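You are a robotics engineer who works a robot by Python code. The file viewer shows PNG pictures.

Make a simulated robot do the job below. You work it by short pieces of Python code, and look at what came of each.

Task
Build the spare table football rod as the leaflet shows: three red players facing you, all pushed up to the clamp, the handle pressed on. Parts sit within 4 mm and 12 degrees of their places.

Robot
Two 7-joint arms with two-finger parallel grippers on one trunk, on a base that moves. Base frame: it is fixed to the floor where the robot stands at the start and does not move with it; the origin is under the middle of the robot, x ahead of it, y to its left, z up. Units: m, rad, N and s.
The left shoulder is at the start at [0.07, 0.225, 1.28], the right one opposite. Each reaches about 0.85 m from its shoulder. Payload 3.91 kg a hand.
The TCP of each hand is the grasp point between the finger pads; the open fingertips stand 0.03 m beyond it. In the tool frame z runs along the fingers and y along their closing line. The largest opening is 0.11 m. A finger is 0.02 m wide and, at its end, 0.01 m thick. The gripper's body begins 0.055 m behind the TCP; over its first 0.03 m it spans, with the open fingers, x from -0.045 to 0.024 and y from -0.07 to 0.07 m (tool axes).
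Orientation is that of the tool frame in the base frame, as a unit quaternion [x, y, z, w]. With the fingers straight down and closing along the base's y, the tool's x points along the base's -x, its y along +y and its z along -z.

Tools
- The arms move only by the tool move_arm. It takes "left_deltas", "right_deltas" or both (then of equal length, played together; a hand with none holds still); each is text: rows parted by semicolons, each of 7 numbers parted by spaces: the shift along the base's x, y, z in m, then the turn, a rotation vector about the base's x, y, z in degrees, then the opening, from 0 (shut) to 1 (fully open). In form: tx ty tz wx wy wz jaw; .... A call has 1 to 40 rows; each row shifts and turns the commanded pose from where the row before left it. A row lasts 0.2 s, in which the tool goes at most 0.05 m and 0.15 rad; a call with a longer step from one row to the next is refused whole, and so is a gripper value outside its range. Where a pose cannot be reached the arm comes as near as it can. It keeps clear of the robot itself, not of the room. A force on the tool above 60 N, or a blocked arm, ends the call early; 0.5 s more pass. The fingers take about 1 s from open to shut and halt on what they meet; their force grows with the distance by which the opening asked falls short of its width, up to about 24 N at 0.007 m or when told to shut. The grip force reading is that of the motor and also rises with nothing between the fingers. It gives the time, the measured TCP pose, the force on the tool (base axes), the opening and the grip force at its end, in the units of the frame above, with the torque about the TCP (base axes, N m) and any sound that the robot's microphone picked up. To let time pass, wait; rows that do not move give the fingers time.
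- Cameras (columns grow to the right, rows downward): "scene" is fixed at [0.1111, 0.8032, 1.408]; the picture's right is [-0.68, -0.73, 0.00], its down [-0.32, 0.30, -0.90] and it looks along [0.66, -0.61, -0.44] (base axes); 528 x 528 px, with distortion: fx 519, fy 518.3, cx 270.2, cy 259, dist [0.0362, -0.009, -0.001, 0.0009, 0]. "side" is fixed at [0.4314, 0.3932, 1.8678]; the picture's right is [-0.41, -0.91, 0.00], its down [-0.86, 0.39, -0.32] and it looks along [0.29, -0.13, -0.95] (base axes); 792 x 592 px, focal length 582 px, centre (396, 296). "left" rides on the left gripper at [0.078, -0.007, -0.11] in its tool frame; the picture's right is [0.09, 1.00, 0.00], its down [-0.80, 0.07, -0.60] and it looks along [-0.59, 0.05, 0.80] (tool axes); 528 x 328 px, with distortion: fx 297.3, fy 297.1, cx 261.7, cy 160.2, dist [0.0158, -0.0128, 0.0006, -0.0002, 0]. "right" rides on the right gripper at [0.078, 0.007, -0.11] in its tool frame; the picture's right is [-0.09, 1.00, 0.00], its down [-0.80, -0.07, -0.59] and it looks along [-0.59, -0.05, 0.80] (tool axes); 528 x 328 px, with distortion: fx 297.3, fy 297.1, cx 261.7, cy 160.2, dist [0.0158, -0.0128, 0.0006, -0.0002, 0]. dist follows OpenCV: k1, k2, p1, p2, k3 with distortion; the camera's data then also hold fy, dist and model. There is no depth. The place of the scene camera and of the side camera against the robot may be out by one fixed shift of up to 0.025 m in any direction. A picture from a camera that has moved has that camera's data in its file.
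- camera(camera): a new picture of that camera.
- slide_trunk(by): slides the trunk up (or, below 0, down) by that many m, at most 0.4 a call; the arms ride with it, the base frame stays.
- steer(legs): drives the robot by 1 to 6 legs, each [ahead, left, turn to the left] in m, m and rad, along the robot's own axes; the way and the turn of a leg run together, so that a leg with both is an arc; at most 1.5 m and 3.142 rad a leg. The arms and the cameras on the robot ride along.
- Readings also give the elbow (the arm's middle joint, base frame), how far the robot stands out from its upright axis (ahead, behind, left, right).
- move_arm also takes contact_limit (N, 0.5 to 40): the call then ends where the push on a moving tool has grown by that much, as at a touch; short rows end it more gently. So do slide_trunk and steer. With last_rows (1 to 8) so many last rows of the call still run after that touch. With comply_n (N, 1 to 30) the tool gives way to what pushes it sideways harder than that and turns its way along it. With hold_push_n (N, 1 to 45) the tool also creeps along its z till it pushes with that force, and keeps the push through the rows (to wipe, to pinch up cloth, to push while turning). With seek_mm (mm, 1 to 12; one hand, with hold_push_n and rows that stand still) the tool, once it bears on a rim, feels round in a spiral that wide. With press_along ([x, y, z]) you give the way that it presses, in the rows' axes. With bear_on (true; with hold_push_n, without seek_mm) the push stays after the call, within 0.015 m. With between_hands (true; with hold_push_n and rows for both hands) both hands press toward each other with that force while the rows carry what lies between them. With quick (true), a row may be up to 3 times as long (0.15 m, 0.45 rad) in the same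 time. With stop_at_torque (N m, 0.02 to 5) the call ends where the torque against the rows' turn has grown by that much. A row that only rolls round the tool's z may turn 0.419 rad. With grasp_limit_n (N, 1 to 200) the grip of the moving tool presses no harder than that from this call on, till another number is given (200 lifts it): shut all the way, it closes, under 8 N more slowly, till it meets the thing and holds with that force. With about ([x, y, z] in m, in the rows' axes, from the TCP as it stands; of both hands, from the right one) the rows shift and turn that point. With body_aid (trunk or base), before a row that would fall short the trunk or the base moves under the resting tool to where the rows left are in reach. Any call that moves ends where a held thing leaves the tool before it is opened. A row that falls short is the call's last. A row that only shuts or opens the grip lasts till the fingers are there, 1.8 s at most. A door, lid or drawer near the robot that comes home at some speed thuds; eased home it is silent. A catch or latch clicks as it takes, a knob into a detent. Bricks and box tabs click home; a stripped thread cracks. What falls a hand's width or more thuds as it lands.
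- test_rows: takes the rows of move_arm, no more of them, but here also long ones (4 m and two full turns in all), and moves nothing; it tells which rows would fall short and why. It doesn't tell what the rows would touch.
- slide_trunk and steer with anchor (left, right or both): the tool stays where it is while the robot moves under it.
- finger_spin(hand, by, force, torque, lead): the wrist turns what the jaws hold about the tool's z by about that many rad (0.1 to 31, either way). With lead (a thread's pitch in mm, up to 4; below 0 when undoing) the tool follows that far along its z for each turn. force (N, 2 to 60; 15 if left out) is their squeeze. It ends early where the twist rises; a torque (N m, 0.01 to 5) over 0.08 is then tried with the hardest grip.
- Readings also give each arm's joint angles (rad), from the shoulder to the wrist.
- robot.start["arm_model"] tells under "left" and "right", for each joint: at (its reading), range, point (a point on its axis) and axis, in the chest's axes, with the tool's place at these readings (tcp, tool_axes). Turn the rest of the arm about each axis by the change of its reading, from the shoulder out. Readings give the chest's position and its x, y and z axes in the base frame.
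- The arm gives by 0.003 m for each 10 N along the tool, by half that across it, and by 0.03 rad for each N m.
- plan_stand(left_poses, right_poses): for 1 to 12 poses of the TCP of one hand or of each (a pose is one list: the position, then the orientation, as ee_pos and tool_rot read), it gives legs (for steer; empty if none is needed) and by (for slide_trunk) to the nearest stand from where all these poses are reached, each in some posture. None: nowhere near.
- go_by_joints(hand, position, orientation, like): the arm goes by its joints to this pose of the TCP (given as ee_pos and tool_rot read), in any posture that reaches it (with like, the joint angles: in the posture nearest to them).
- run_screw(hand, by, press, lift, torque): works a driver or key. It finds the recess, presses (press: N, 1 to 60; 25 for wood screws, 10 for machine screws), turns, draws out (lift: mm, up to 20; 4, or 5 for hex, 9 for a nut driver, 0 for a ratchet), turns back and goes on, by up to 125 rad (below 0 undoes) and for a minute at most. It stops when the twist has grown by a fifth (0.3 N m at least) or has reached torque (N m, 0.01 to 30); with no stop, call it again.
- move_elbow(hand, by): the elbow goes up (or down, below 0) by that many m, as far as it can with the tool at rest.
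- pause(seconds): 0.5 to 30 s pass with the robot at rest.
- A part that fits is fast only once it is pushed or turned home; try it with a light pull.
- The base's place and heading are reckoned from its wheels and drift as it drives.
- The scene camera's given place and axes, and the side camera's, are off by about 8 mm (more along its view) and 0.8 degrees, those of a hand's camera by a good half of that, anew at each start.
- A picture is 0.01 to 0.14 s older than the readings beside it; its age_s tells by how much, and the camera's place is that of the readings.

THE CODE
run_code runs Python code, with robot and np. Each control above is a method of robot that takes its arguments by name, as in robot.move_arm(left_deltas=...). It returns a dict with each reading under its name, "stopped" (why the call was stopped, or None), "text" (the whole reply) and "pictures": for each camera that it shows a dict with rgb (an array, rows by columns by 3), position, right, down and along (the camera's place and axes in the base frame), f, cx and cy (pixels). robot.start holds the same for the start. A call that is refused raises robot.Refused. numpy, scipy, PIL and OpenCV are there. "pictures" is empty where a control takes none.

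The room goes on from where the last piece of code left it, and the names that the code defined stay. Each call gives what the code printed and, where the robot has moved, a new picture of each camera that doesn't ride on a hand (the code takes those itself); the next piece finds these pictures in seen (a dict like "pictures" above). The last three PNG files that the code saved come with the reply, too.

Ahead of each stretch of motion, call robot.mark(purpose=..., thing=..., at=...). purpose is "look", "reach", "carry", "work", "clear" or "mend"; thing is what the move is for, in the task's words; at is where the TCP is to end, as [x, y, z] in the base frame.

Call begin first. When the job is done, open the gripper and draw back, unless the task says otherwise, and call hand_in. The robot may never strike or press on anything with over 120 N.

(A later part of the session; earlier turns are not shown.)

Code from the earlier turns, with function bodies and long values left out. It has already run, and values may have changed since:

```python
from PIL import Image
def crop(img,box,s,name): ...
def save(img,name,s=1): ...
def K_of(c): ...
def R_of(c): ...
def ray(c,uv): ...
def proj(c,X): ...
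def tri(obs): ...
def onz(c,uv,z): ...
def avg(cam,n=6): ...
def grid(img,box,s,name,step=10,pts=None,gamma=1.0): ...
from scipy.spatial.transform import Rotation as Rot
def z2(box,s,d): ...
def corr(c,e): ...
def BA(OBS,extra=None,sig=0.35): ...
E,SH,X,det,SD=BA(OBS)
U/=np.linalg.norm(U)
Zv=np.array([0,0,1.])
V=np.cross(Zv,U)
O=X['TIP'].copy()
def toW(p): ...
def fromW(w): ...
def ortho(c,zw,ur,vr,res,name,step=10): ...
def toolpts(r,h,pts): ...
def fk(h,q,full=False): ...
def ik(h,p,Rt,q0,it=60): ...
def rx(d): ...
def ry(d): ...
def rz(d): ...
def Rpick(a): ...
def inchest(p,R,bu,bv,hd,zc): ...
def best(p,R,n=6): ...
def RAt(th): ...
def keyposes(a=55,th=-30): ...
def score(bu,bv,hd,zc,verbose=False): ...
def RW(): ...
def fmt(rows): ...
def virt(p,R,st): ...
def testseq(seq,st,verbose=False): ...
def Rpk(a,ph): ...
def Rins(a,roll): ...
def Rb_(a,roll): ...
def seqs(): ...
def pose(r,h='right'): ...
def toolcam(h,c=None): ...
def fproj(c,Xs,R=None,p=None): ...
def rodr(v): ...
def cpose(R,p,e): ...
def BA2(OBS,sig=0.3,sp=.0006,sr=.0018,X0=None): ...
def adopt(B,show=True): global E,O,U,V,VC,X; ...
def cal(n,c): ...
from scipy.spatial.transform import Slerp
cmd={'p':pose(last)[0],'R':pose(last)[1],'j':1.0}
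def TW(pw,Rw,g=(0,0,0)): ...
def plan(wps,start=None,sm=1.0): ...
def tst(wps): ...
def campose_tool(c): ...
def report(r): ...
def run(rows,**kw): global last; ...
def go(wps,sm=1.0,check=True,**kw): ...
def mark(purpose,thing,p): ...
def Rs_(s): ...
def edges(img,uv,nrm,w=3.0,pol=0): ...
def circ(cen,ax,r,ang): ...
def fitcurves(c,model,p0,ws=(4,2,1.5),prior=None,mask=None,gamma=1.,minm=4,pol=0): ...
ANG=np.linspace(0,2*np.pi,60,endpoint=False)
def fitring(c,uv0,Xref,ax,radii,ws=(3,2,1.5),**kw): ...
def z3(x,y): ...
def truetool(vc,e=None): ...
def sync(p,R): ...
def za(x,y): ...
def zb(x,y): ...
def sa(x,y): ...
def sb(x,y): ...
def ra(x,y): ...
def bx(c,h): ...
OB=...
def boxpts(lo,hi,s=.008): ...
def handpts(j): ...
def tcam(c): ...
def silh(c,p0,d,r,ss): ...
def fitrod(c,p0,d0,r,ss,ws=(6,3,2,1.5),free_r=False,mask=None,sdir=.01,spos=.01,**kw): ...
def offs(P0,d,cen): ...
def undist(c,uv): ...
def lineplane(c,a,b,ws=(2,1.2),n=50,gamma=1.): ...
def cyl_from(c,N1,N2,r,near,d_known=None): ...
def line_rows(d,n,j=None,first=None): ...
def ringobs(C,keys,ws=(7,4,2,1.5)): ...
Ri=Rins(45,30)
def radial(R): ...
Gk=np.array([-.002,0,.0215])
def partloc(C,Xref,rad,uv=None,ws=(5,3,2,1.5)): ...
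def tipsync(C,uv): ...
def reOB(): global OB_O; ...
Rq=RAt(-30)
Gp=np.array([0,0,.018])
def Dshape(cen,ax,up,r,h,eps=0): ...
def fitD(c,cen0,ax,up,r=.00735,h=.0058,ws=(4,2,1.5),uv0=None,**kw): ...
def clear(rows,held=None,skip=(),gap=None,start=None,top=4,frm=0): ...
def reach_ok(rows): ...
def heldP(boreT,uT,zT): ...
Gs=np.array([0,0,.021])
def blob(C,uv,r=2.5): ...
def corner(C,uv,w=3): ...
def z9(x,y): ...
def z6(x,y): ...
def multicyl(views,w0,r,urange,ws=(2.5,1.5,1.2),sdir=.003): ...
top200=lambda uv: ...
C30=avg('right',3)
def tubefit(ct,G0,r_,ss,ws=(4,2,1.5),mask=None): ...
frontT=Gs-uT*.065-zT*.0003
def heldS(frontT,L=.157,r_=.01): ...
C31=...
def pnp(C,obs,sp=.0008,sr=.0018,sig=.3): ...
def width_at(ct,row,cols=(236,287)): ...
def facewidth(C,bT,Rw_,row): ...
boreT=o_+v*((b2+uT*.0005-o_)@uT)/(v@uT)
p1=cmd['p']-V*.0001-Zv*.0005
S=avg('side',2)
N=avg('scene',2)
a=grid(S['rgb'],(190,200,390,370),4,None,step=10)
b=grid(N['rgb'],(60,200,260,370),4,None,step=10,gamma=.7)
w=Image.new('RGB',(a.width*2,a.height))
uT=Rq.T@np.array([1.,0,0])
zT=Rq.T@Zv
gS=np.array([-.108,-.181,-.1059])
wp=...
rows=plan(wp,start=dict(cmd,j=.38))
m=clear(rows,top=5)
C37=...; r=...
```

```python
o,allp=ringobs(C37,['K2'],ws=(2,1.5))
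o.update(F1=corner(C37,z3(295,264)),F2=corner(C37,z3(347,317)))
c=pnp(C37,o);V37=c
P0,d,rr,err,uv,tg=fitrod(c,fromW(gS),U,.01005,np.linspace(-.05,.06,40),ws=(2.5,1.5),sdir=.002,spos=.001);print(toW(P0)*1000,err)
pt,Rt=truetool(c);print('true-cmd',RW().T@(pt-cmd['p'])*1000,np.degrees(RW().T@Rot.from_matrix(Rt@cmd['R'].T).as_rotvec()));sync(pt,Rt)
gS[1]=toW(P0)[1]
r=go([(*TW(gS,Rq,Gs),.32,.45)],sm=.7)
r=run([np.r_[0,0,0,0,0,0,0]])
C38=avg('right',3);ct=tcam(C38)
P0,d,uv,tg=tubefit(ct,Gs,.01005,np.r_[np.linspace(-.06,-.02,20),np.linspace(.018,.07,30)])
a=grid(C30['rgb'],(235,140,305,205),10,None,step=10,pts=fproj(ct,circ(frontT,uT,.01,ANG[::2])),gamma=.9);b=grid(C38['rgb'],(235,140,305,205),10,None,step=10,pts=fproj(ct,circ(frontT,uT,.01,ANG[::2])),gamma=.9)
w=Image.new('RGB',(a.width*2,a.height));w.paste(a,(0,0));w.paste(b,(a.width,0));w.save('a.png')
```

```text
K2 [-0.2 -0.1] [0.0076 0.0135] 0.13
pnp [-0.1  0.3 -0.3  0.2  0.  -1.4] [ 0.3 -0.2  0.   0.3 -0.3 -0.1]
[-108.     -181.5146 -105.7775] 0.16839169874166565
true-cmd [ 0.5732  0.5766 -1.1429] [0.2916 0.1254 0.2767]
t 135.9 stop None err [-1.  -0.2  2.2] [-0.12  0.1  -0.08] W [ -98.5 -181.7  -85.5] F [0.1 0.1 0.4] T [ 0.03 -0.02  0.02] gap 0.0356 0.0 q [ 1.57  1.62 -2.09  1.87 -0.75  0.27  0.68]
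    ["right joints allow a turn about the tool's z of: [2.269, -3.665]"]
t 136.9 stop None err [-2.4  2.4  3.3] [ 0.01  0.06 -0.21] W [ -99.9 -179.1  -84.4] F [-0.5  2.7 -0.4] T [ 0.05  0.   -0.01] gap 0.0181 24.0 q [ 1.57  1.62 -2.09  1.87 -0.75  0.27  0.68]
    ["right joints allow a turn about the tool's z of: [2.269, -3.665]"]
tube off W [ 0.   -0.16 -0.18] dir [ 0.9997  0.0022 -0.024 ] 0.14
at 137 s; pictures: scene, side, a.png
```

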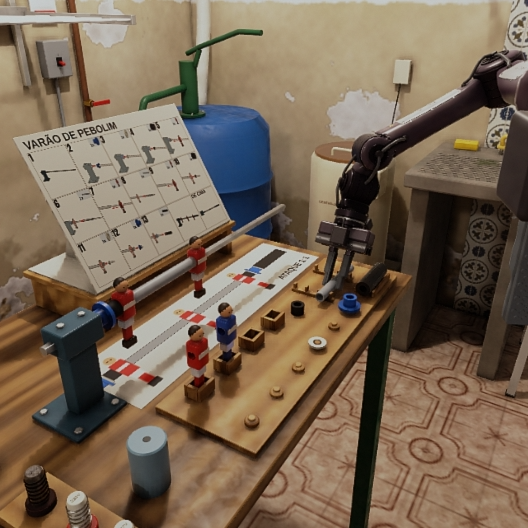

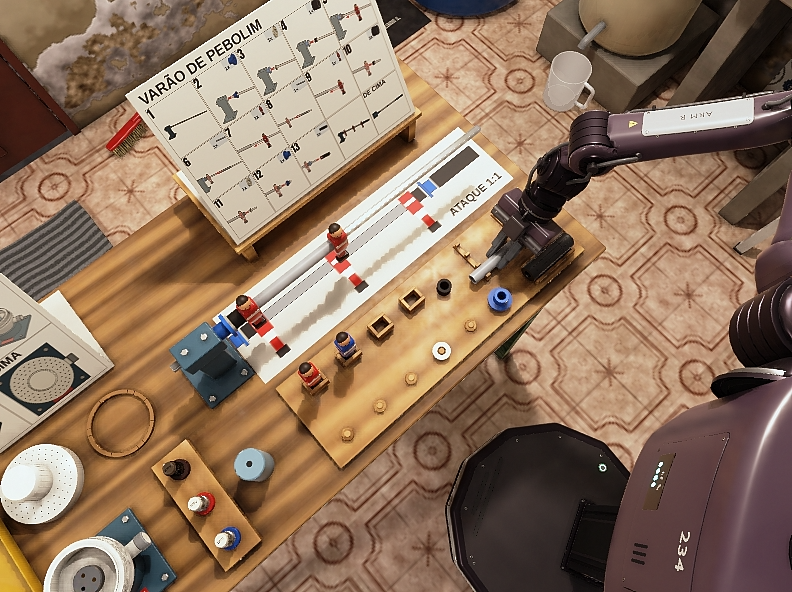

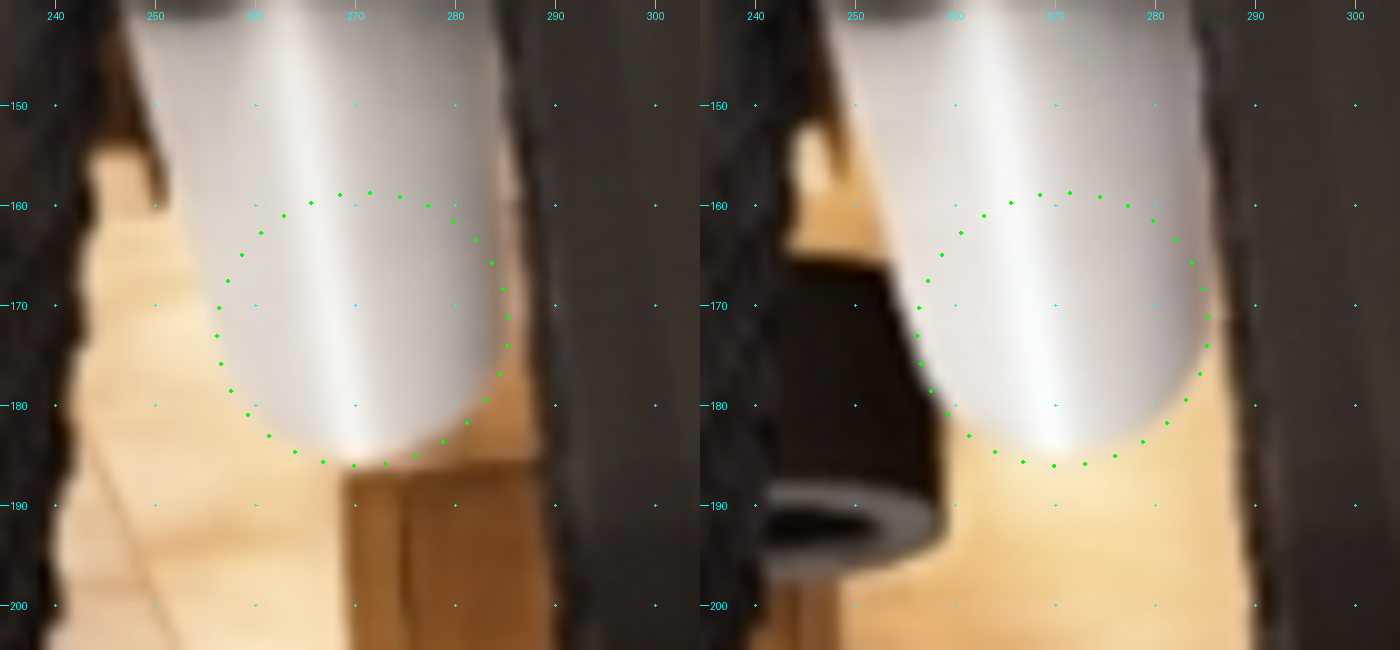

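```python
frontT2=frontT-zT*.0004
hs=heldS(frontT2);OB.pop('S2')
wp=[(cmd['p']+[0,0,.027],cmd['R'],0,.4),(*TW((.005,-.05,-.025),Rq,frontT2),0,1),(*TW((.016,-.012,-.011),Rq,frontT2),0,.6),(*TW((.012,0,-.009),Rq,frontT2),0,.4)]
rows=plan(wp);m=clear(rows,hs,gap=.0185,top=4,frm=3)
if m>.005 and reach_ok(rows):
    mark('carry','second spacer',TW((-.175,0,0),Rq,frontT2)[0])
    r=run(rows)
    C39=avg('right',3);c=cal('right',C39);ct=tcam(C39)
    for C_ in(C31,C39): tubefit(tcam(C_),Gs,.01005,np.linspace(.02,.072,40),ws=(2.5,1.5))
    grid(C39['rgb'],(235,150,305,215),14,'b.png',step=10,gamma=.8,pts=np.vstack([fproj(c,circ(O,U,.0047,ANG[::3])),fproj(ct,circ(frontT2,uT,.01,ANG[::2]))]))
    cen,rh,err,pts=fitD(c,O,U,Zv,r=.0046,h=.0032,ws=(2,1.5,1.2),mask=lambda uv:uv[:,1]>187.5);print(fproj(c,cen),rh,err,fproj(c,O))
```

```text
clear: [(('rod', 'held'), 12.0, 10), (('cr', 'fing'), 24.3, 3), (('cr', 'held'), 26.9, 3), (('tray', 'fing'), 44.2, 3)] rows 11
t 139.7 stop None err [-0.   2.   2.1] [-0.12  0.1  -0.08] W [87.5  2.  12. ] F [ 0.   0.8 -0.7] T [-0.01 -0.01 -0.03] gap 0.0181 23.8 q [ 1.66  1.03 -2.42  0.48 -1.2   1.22  0.  ]
    ["right joints allow a turn about the tool's z of: [3.142, -3.142]"]
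tube off W [-0.    0.08 -2.7 ] dir [ 1.     -0.0034  0.0026] 0.06
tube off W [ 0.    0.12 -2.96] dir [ 1.     -0.0018  0.0009] 0.06
[[271.9075 188.7866]] [0.0054 0.0029] 0.10018508964468242 [[272.5986 186.7252]]
at 140 s; pictures: scene, side, b.png
```

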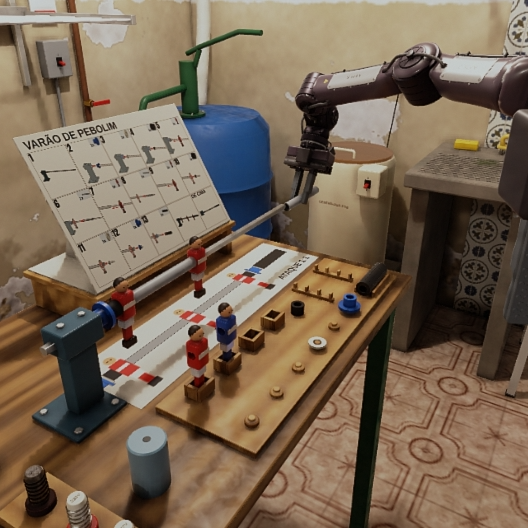

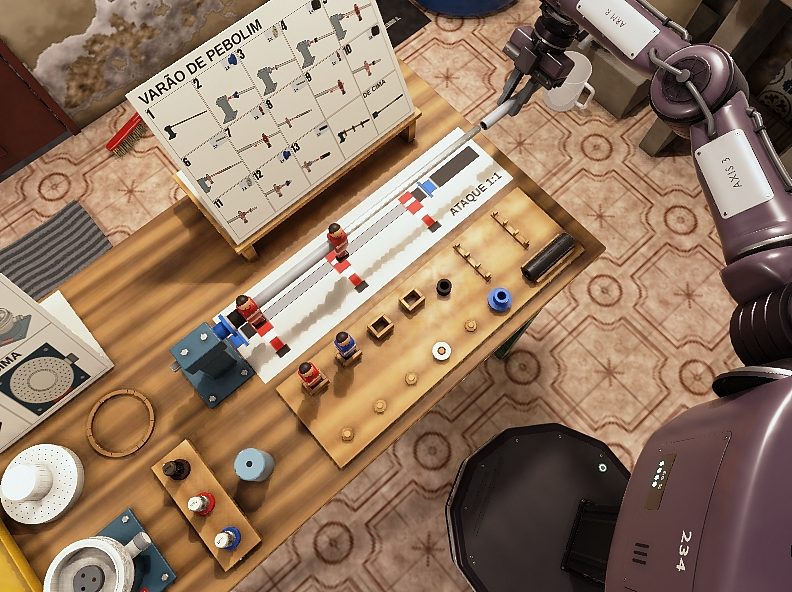

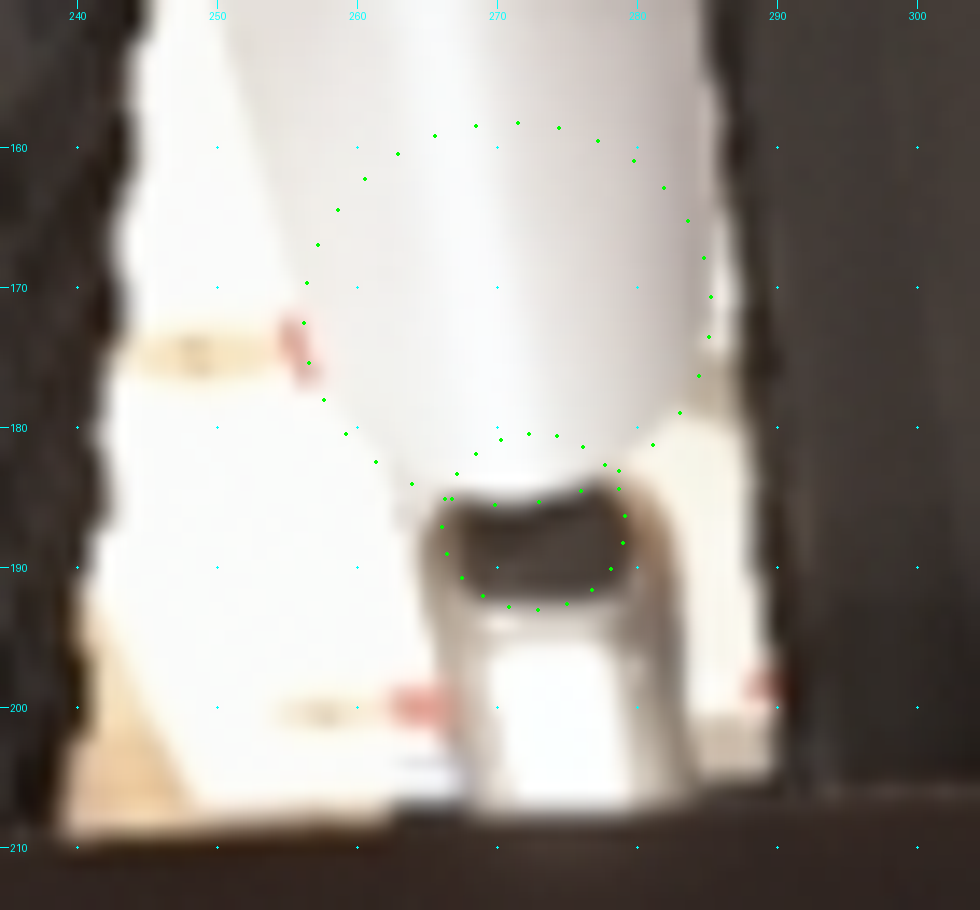

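```python
pt,Rt=tipsync(C39,(273.2,188.1));sync(pt,Rt)
fT=frontT2+np.cross(zT,uT)*.0001
rows=plan([(*TW((.007,.0006,.0008),Rq,fT),0,.11),(*TW((-.03,.0006,.0008),Rq,fT),0,.12)],sm=.3)
r=run(rows,contact_limit=10)
F=RW().T@np.array(r['right_wrist_force'])
if not r['stopped'] and np.linalg.norm(F)<6:
    p1=cmd['p']+V*F[1]*.0002+Zv*F[2]*.0002
    rows=plan([(p1-U*.008,cmd['R'],0,.25),(p1-U*.143+V*.0003,cmd['R'],0,.4)],sm=1.)
    if reach_ok(rows): r=run(rows)
```

```text
tip seen-pred [ 0.  -0.4  1.1] true-cmd [0.4 0.7 0.6] [ 0.02  0.3  -0.03]
t 142.8 stop None err [-1.8  0.5  0.2] [-0.08 -0.01 -0.18] W [43.7  1.  19.9] F [-0.7  0.4 -0.5] T [ 0.03 -0.05 -0.02] gap 0.0181 24.2 q [ 1.77  1.14 -2.2   0.73 -1.27  0.91  0.09]
    ["right joints allow a turn about the tool's z of: [2.967, -3.316]"]
t 145.2 stop None err [-1.4 -0.5  0.6] [ 0.05 -0.37 -0.15] W [-98.9   0.4  20.2] F [-0.2  3.2  0.3] T [ 0.04 -0.13  0.1 ] gap 0.0181 23.9 q [ 1.75  1.17 -1.98  1.17 -1.1   0.62  0.55]
    ["right joints allow a turn about the tool's z of: [2.618, -3.665]"]
at 145 s; pictures: scene, side
```

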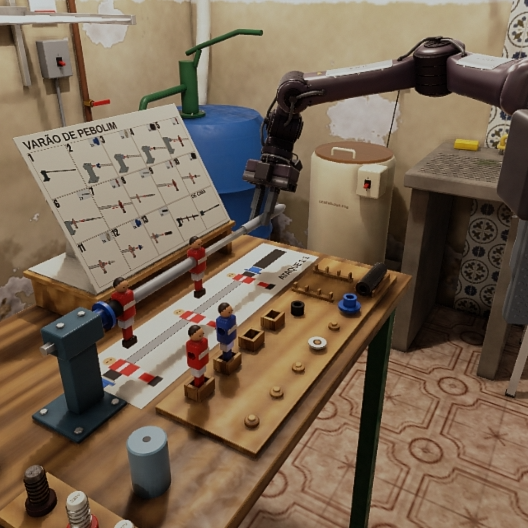

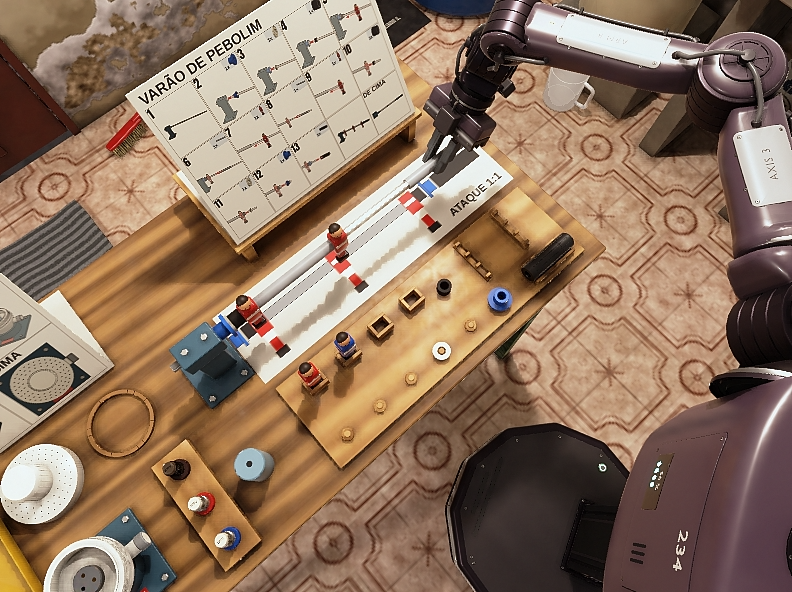

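```python
OB['t2']=bx((-97,0,0),(79,10,10))
R25=RAt(-25);p1w=np.array([-.5047,-.1350,-.0454]);gP1=p1w+[.002,0,0]
wp=[(cmd['p']-cmd['R'][:,2]*.04,cmd['R'],.42,.6),(*TW((-.2,-.08,.045),Rq,Gp),.45,1),(*TW((-.42,-.135,.04),R25,Gp),.45,1),(*TW(gP1,R25,Gp+[0,0,.068]),.45,.8)]
rows=plan(wp,start=dict(cmd,j=.34));m=clear(rows,top=6)
print(tst(wp+[TW(gP1,R25,Gp),TW(gP1+[0,0,.04],R25,Gp),TW((-.46,-.175,.01),R25,Gp),TW((.03,-.04,.03),R25,Gp)]))
if m>.004 and reach_ok(rows):
    mark('clear','second spacer',wp[0][0])
    r=run([np.r_[0,0,0,0,0,0,.33]])
    mark('reach','third red player',TW(gP1,R25,Gp)[0])
    r=run(plan(wp))
    C40=avg('right',3);c=cal('right',C40)
    grid(C40['rgb'],(0,0,528,230),3,'a.png',step=20,pts=np.vstack([fproj(c,np.array(list(X.values()))),fproj(c,circ(fromW(p1w+[.014,0,0]),U,.0073,ANG[::3]))]),gamma=.8)
```

```text
clear: [(('t2', 'fing'), 8.3, 0), (('rod', 'fing'), 11.3, 0), (('P1', 'fing'), 14.7, 13), (('PB', 'fing'), 17.0, 12), (('t2', 'body'), 46.5, 0), (('rod', 'body'), 49.5, 0)] rows 14
every row is in reach
t 146.1 stop None err [-1.6 -1.3  0.3] [-0.04 -0.43 -0.12] W [-99.1  -0.4  19.9] F [-0.1 -0.1  0.2] T [ 0.03 -0.01 -0.02] gap 0.0362 0.1 q [ 1.75  1.17 -1.98  1.17 -1.1   0.62  0.55]
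    ["right joints allow a turn about the tool's z of: [2.618, -3.665]"]
t 150.0 stop None err [-2.1 -0.6  1. ] [-0.12 -0.31 -0.28] W [-468.5 -135.6   33.6] F [-0.4 -0.1 -0.2] T [ 0.02  0.   -0.02] gap 0.0492 0.1 q [ 1.67  0.55 -1.78  1.49 -0.98  0.17  1.44]
    ["right joints allow a turn about the tool's z of: [1.745, -4.887]"]
at 150 s; pictures: scene, side, a.png
```

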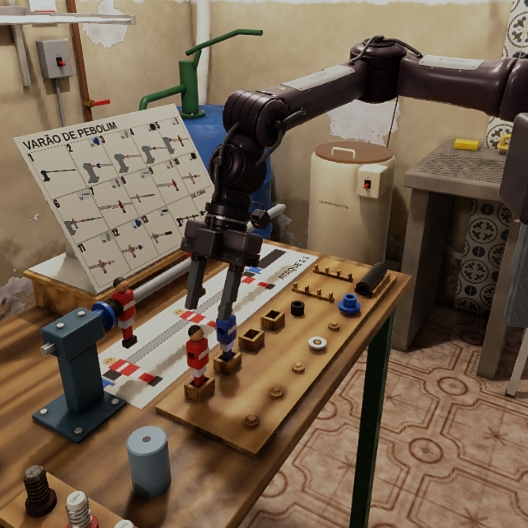

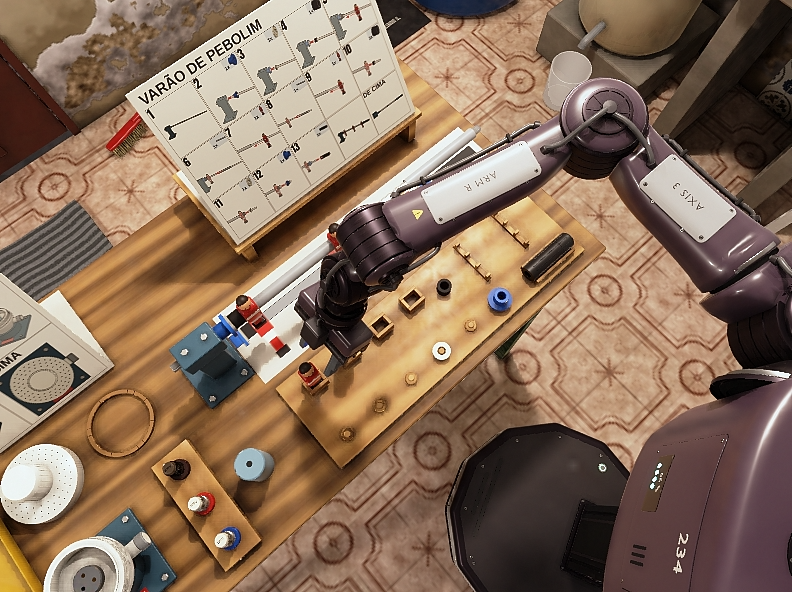

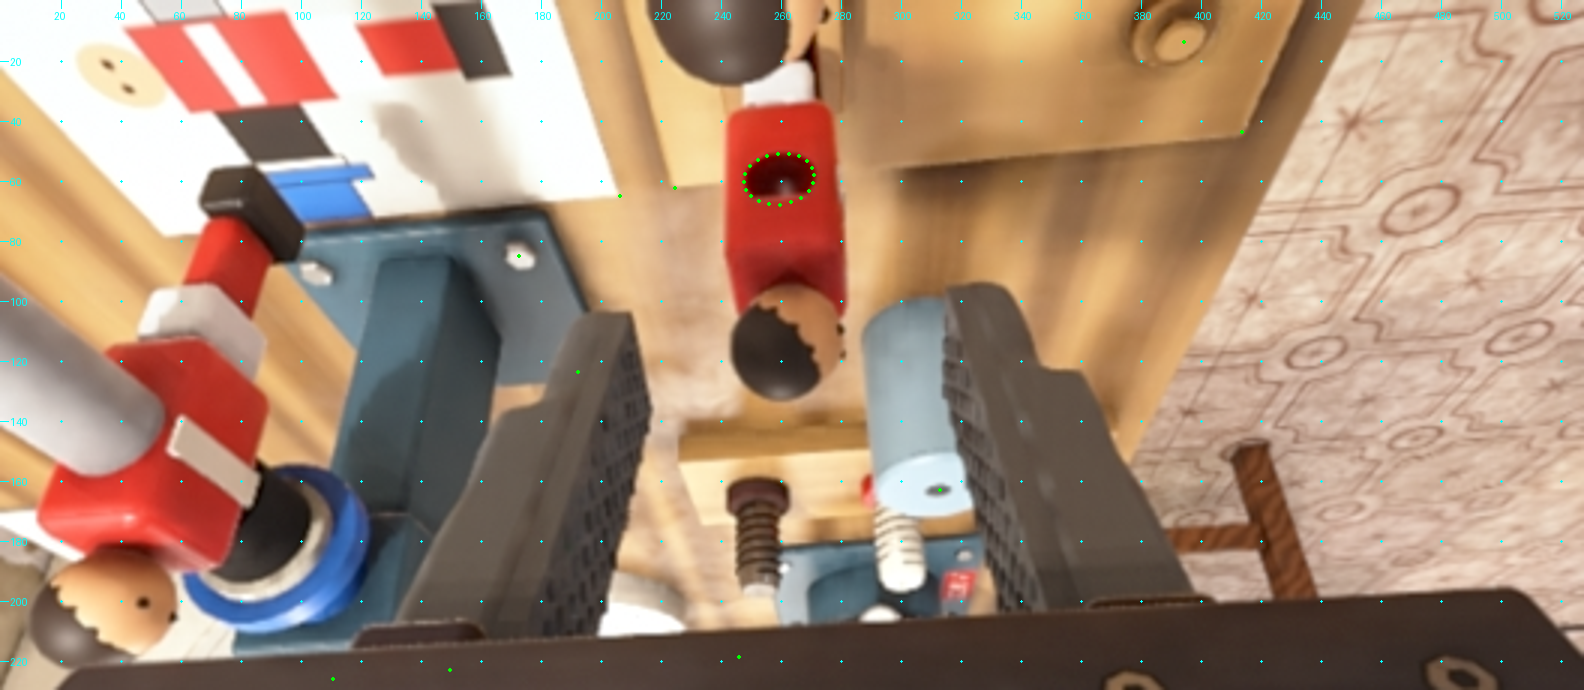

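```python
o=dict(PFL=corner(C40,z3(619,196)),CY=blob(C40,z3(938,490),5),BFR=z3(520,255),TFL=z3(1244,135))
c=pnp(C40,o)
cen,rh,err,pts=fitD(c,fromW(p1w+[.014,0,0]),U,Zv,h=.0052);print(toW(cen)*1000,rh,err)
o_,v=ray(c,fproj(c,cen)[0]);q=toW(o_+v*(O[2]-.0454-o_[2])/v[2]);print('at bore height',q*1000)
pt,Rt=truetool(c);print('true-cmd',RW().T@(pt-cmd['p'])*1000,np.degrees(RW().T@Rot.from_matrix(Rt@cmd['R'].T).as_rotvec()));sync(pt,Rt)
p1w=np.array([(q[0]-.014+p1w[0])/2,q[1],-.0454]);gP1=p1w+[.002,0,0]
rows=plan([(*TW(gP1,R25,Gp),.36,.45)],sm=.7);m=clear(rows,top=4)
if m>.003 and reach_ok(rows) and err<.3:
    r=run(rows)
    r=run([np.r_[0,0,0,0,0,0,0]])
    C41=avg('right',2);ct=tcam(C41)
    uT=R25.T@np.array([1.,0,0]);zT=R25.T@Zv;bT0=Gp+uT*.012
    boreT,rh,err,pts=fitD(ct,bT0,uT,zT,h=.0052);print('bore off (W mm)',R25@(boreT-bT0)*1000,rh,err)
    grid(C41['rgb'],(200,40,330,210),5,'a.png',step=10,gamma=.8,pts=pts)
    for off in((.04,-.044,.028),(.04,-.044,.022)):
        p_,R_=TW(off,R25,boreT);print(off,fproj(ct,R_.T@(O-p_)))
```

```text
pnp [ 0.  -0.2  0.2 -0.4  0.5 -3.9] [ 0.6  0.3  0.2  0.1 -0.4  0.  -0.2 -0.4]
[-490.7    -135.084   -45.6027] [0.0072 0.0049] 0.05533812676425569
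at bore height [-490.5123 -135.0959  -45.4   ]
true-cmd [-2.3664 -1.605   0.0344] [-0.0088 -0.1067 -0.0244]
clear: [(('P1', 'fing'), 6.6, 4), (('PB', 'body'), 11.7, 4), (('PB', 'fing'), 25.1, 4), (('P1', 'body'), 26.4, 4)] rows 5
t 151.4 stop None err [1.  0.9 1.6] [-0.17 -0.38 -0.1 ] W [-494.  -134.2  -27.4] F [-0.2 -0.  -0.5] T [0.   0.   0.01] gap 0.0403 0.1 q [ 1.59  0.44 -1.86  1.36 -0.87  0.15  1.42]
    ["right joints allow a turn about the tool's z of: [1.92, -4.887]"]
t 152.3 stop None err [0.1 1.3 2.6] [-0.26 -0.45 -0.08] W [-494.9 -133.8  -26.4] F [-0.2  0.7  0.4] T [-0.01 -0.02 -0.01] gap 0.0247 23.9 q [ 1.59  0.43 -1.86  1.36 -0.87  0.15  1.42]
    ["right joints allow a turn about the tool's z of: [1.92, -4.887]"]
bore off (W mm) [-0.     -0.0973 -0.7554] [0.0073 0.0054] 0.2453653968675214
(0.04, -0.044, 0.028) [[194.1752 120.5516]]
(0.04, -0.044, 0.022) [[193.4144 128.6765]]
at 152 s; pictures: scene, side, a.png
```

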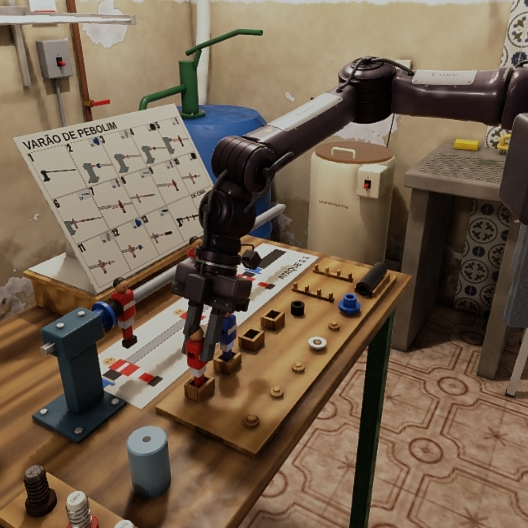

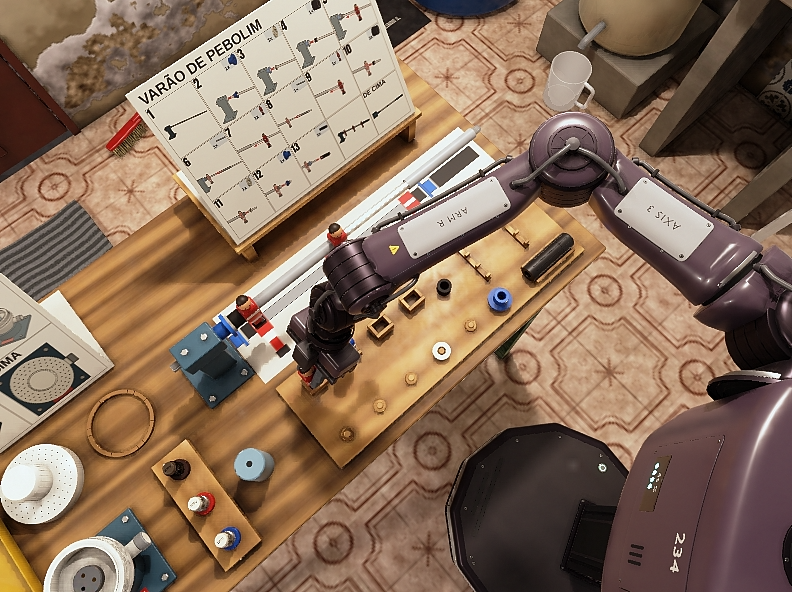

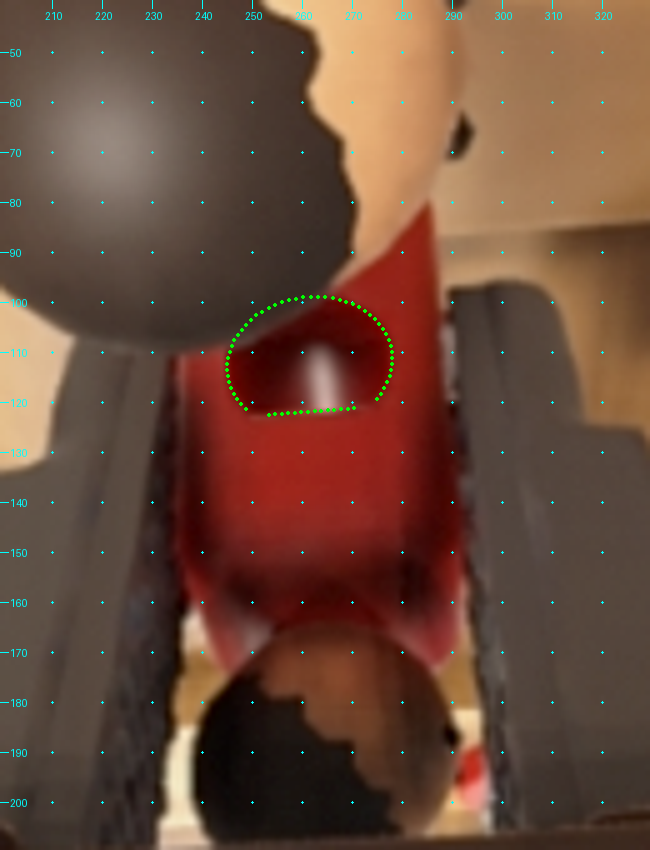

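```python
hp=heldP(boreT,uT,zT);OB.pop('P1')
wp=[(cmd['p']+[0,0,.042],cmd['R'],0,.4),(*TW((-.478,-.183,.015),R25,boreT),0,.8),(*TW((-.37,-.183,.022),R25,boreT),0,1),(*TW((.012,-.07,.03),R25,boreT),0,1),(*TW((.04,-.044,.026),R25,boreT),0,.7)]
rows=plan(wp);m=clear(rows,hp,gap=.0245,top=6,frm=3)
if m>.008 and reach_ok(rows):
    mark('carry','third red player',TW((-.129,0,0),R25,boreT)[0])
    r=run(rows)
    C42=avg('right',3);c=cal('right',C42);ct=tcam(C42)
    b2,rh,err,pts=fitD(ct,boreT,uT,zT,h=.0052,ws=(2,1.5));print(R25@(b2-bT0)*1000,rh,err)
    for row in(88,92): print(facewidth(C42,b2,R25,row))
    cen,rh,err,pts2=fitD(c,O,U,Zv,r=.0046,h=.0032,ws=(2.5,1.5,1.2));print(fproj(c,cen),rh,err,fproj(c,O))
    grid(C42['rgb'],(150,30,330,170),7,'b.png',step=10,gamma=.8,pts=np.vstack([pts,pts2[::2]]))
```

```text
clear: [(('PB', 'fing'), 12.8, 5), (('s1', 'held'), 17.8, 3), (('PB', 'held'), 21.3, 5), (('rod', 'fing'), 24.1, 17), (('rod', 'held'), 27.7, 17), (('t2', 'fing'), 31.8, 16)] rows 18
t 157.1 stop None err [2.4 0.1 2.2] [-0.18 -0.22 -0.26] W [ 38.1 -43.8  45.3] F [ 0.2 -1.1 -0.4] T [0.   0.01 0.  ] gap 0.0247 23.7 q [ 1.79  1.39 -1.86  1.1  -1.46  0.5   0.17]
    ["right joints allow a turn about the tool's z of: [2.793, -3.142]"]
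[ 0.     -0.06   -0.8834] [0.0073 0.0052] 0.08005666917057369
23.57676145778541
23.569700217018173
[[195.4304 123.7628]] [0.0047 0.0032] 0.0956953864500917 [[198.1222 125.0213]]
at 157 s; pictures: scene, side, b.png
```

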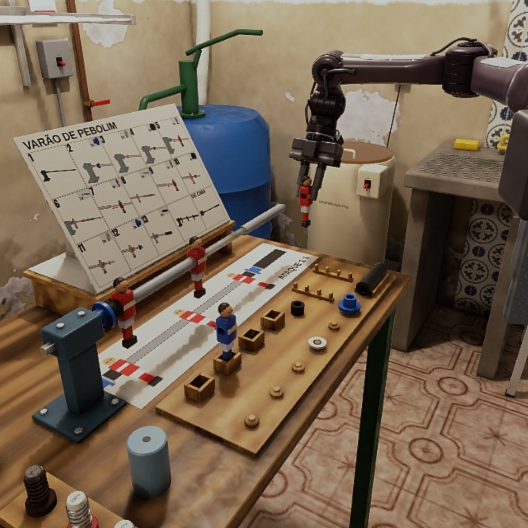

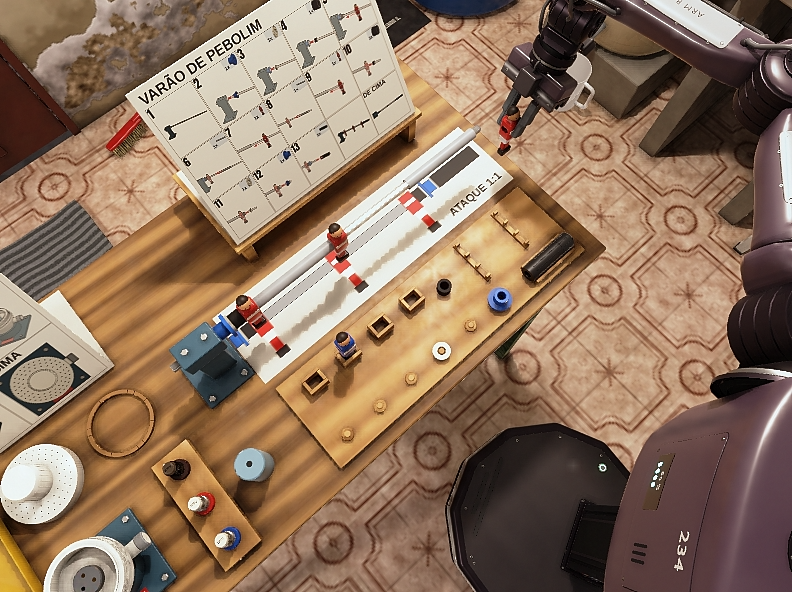

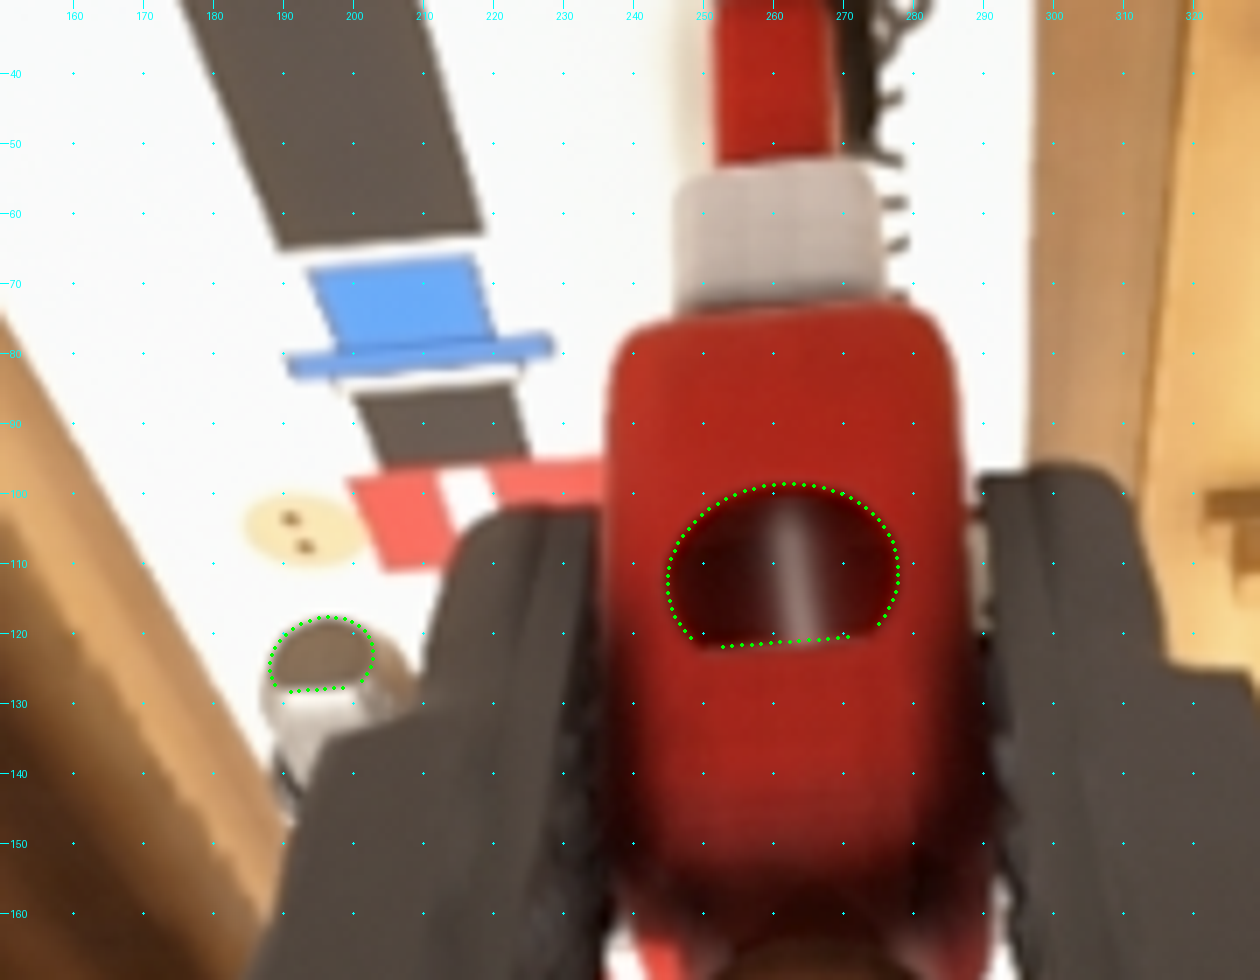

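```python
o_,v=ray(ct,fproj(ct,b2)[0]);boreT=o_+v*((b2+uT*.0008-o_)@uT)/(v@uT)
def z7(x,y): return (150+x/7-.5,30+y/7-.5)
c=pnp(C42,dict(TIP=tuple(fproj(c,cen)[0]),E1=blob(C42,z7(291,518)),E2=blob(C42,z7(306,547))))
pt,Rt=truetool(c);print('true-cmd',RW().T@(pt-cmd['p'])*1000);tipsync(C42,(195.43,123.76));sync(pt,Rt)
rows=plan([(*TW((.037,.0002,.0004),R25,boreT),0,.4)],sm=.6);clear(rows,hp,gap=.0245)
r=run(rows)
r=run(line_rows(-U*.047,9),contact_limit=12)
F=RW().T@np.array(r['right_wrist_force'])
if not r['stopped'] and np.linalg.norm(F)<8:
    p1=cmd['p']+V*F[1]*.0002+Zv*F[2]*.0002
    rows=plan([(p1-U*.01,cmd['R'],0,.35),(p1-U*.106,cmd['R'],0,.45)],sm=1.)
    r=run(rows)
    if np.linalg.norm(r['right_wrist_force'])<9:
        r=run(line_rows(-U*.022,7),contact_limit=10)
print('back face by reading',toW(pose(r)[0]+pose(r)[1]@boreT)*1000)
```

```text
pnp [ 1.4  0.6  0.3 -0.5  0.4 -0.1] [ 0.2  0.1  0.  -0.  -0.1  0. ]
true-cmd [2.5757 0.1353 1.5572]
tip seen-pred [ 0.   1.8 -1.1] true-cmd [ 3.3 -0.2  2.2] [-0.09 -0.09 -0.14]
clear: [(('rod', 'held'), 8.2, 4), (('rod', 'fing'), 10.8, 3), (('t2', 'held'), 26.2, 4), (('t2', 'fing'), 28.1, 4)] rows 5
t 158.6 stop None err [-0.6  2.8 -0.8] [-0.18 -0.22 -0.26] W [31.2  3.1 16.2] F [-0.8 -0.3  0.4] T [ 0.02 -0.02 -0.04] gap 0.0247 24.0 q [ 1.74  1.16 -2.05  0.8  -1.33  0.7   0.12]
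    ["right joints allow a turn about the tool's z of: [2.967, -3.316]"]
t 160.9 stop None err [-1.6  0.1  1.1] [-0.1  -0.05 -0.02] W [-16.8   0.4  18.1] F [ 1.7 -1.7  4. ] T [-0.03 -0.05 -0.02] gap 0.0247 24.2 q [ 1.73  1.18 -1.95  0.97 -1.29  0.6   0.28]
    ["right joints allow a turn about the tool's z of: [2.793, -3.491]"]
t 163.6 stop None err [-0.5  1.1  0.5] [-0.02  0.02 -0.04] W [-121.7    1.1   18.3] F [ 0.1 -1.9 -0.3] T [-0.04 -0.03  0.05] gap 0.0247 24.1 q [ 1.68  1.12 -1.84  1.17 -1.19  0.49  0.57]
    ["right joints allow a turn about the tool's z of: [2.443, -3.84]"]
t 165.5 stop stopped in row 7 (right hand): the force on the tool changed by as much as was asked; the commanded pose now lies on the row's line, as far along as the tool got err [10.4  1.3 -0.4] [-0.23 -0.53 -0.25] W [-132.8    1.3   17.4] F [ 3.2 -3.1  0.8] T [-0.05 -0.03  0.06] gap 0.0247 24.2 q [ 1.67  1.09 -1.83  1.18 -1.2   0.47  0.6 ]
    ["right joints allow a turn about the tool's z of: [2.443, -3.84]", "stopped in row 7 (right hand): the force on the tool changed by as much as was asked; the commanded pose now lies on the row's line, as far along as the tool got"]
back face by reading [-127.4616    1.1274    0.8187]
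at 165 s; pictures: scene, side
```

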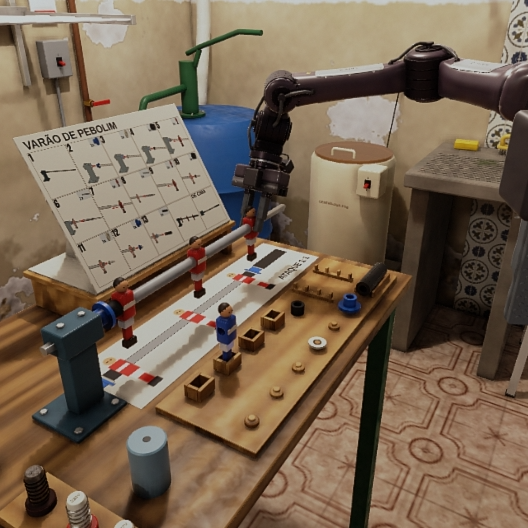

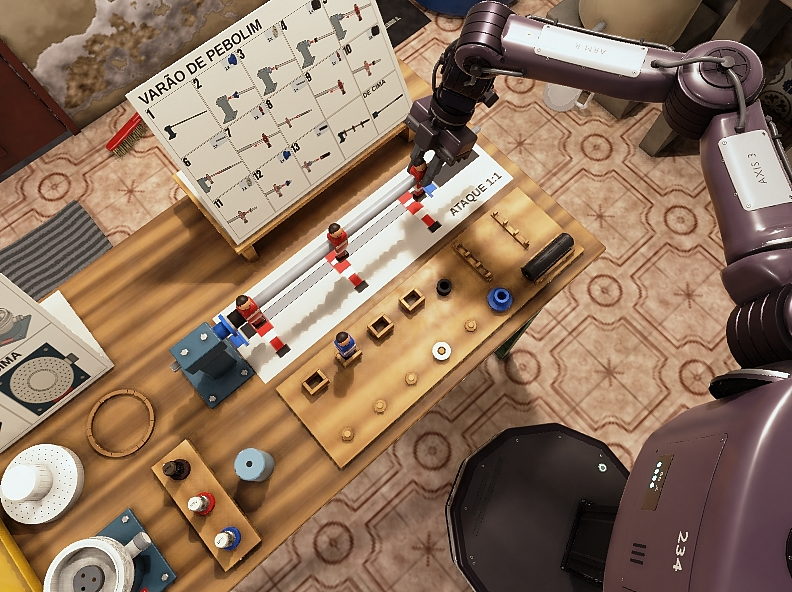

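```python
OB['t2']=bx((-235,0,0),(79,10,10));OB['p3']=bx((-142,0,-17),(14,12,63))
cmd['p']=cmd['p']-np.array([0,0,.0008])
k2=toW(X['K2']);gK=k2+[0,0,-.0058];Rk=Rpk(45,30)
Rm=Slerp([0,1],Rot.from_matrix([R25,Rk]))
wp=[(cmd['p']-cmd['R'][:,2]*.055+U*.018,cmd['R'],.4,.6),(*TW((-.13,-.11,.02),Rm(.45).as_matrix(),Gk),.4,1),(*TW(gK+[0,0,.008],Rk,Gk+[0,0,.035]),.39,1)]
rows=plan(wp,start=dict(cmd,j=.38));m=clear(rows,top=5)
st_=dict(p=wp[-1][0],R=wp[-1][1],j=.39);clear(plan([(*TW(gK,Rk,Gk),.36,.4)],start=st_),start=st_,top=6,skip=['K2'])
t=tst(wp+[TW(gK,Rk,Gk),TW(gK+[0,0,.03],Rk,Gk),TW((.04,-.035,.02),Ri,Gk),TW((-.04,0,0),Ri,Gk)]);print(t)
if m>.005 and reach_ok(rows) and 'every' in t:
    mark('clear','third red player',wp[0][0])
    r=run([np.r_[0,0,0,0,0,0,.37]])
    mark('reach','second bumper',TW(gK,Rk,Gk)[0])
    r=run(plan(wp))
    C43=avg('right',2)
    pt,Rt,pts=partloc(C43,X['K2'],[.0079,.0135])
    grid(C43['rgb'],(0,0,528,230),2.5,'a.png',step=20,pts=pts,gamma=.8)
```

```text
clear: [(('p3', 'fing'), -1.4, 5), (('t2', 'fing'), 10.1, 0), (('rod', 'fing'), 12.6, 0), (('K2', 'fing'), 23.4, 21), (('p3', 'body'), 28.4, 0)] rows 22
clear: [(('tray', 'fing'), 4.1, 4), (('B2', 'body'), 8.1, 4), (('s4', 'fing'), 10.0, 4), (('table', 'fing'), 12.4, 4), (('cr', 'fing'), 27.1, 4), (('cr', 'body'), 28.3, 4)] rows 5
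every row is in reach
at 165 s; pictures: scene, side
```

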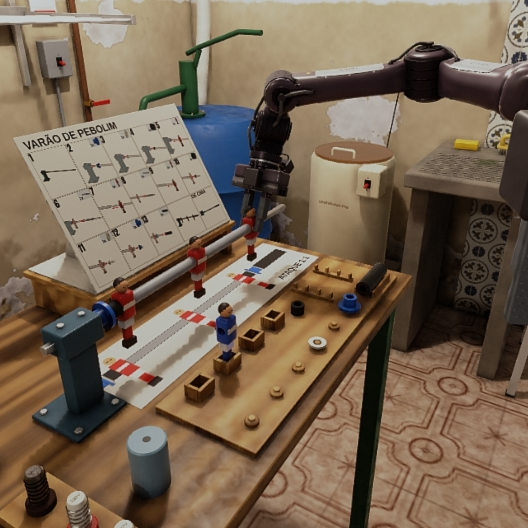

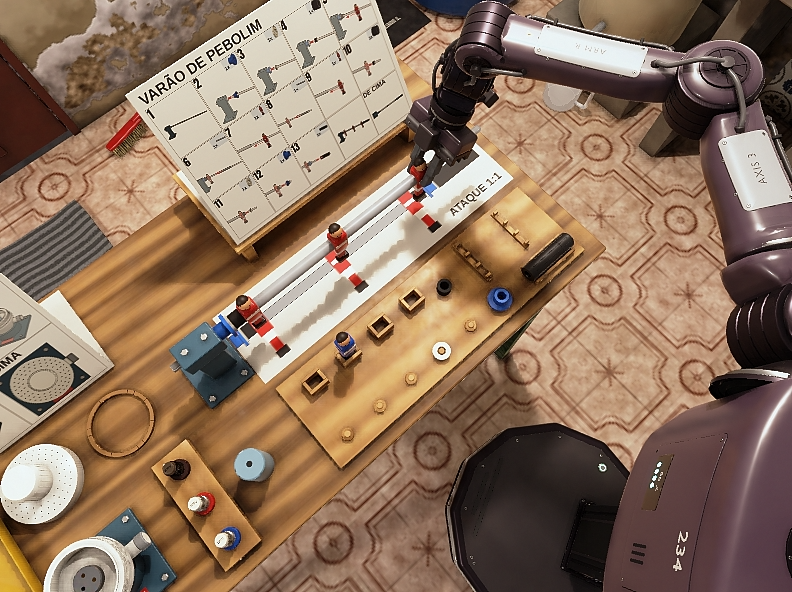

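```python
wp=[(cmd['p']-cmd['R'][:,2]*.055+U*.022,cmd['R'],.4,.6),(*TW((-.105,-.07,.045),Rm(.1).as_matrix(),Gk),.4,1),(*TW(gK+[0,0,.008],Rk,Gk+[0,0,.035]),.39,1)]
rows=plan(wp,start=dict(cmd,j=.38));m=clear(rows,top=5)
if m>.005 and reach_ok(rows):
    mark('clear','third red player',wp[0][0])
    r=run([np.r_[0,0,0,0,0,0,.37]])
    mark('reach','second bumper',TW(gK,Rk,Gk)[0])
    r=run(plan(wp))
    C43=avg('right',2)
    pt,Rt,pts=partloc(C43,X['K2'],[.0079,.0135])
    grid(C43['rgb'],(0,0,528,230),2.5,'a.png',step=20,pts=pts,gamma=.8)
```

```text
clear: [(('p3', 'fing'), 7.5, 0), (('t2', 'fing'), 10.1, 0), (('rod', 'fing'), 12.6, 0), (('K2', 'fing'), 23.4, 21), (('p3', 'body'), 28.4, 0)] rows 22
t 167.1 stop None err [-0.4  0.1  1. ] [-0.09  0.08 -0.08] W [-133.2    1.4   17.6] F [-0.1  0.   0.4] T [-0.04  0.   -0.02] gap 0.0407 0.1 q [ 1.67  1.09 -1.83  1.18 -1.2   0.47  0.6 ]
    ["right joints allow a turn about the tool's z of: [2.443, -3.84]"]
t 171.9 stop None err [-0.6  1.1  2.4] [-0.29 -0.53  0.26] W [-200.4 -188.6  -58.4] F [-0.  -0.7  0.8] T [ 0.02 -0.01  0.01] gap 0.0435 0.1 q [ 1.31  1.53 -2.1   2.3  -0.01 -0.71 -1.61]
    ["right joints allow a turn about the tool's z of: [4.538, -1.396]"]
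ring [264.9  97.9] pred [264.   98.2] [0.0079 0.0134] 0.21 true-cmd [-0.2 -0.2  0.9]
at 172 s; pictures: scene, side, a.png
```

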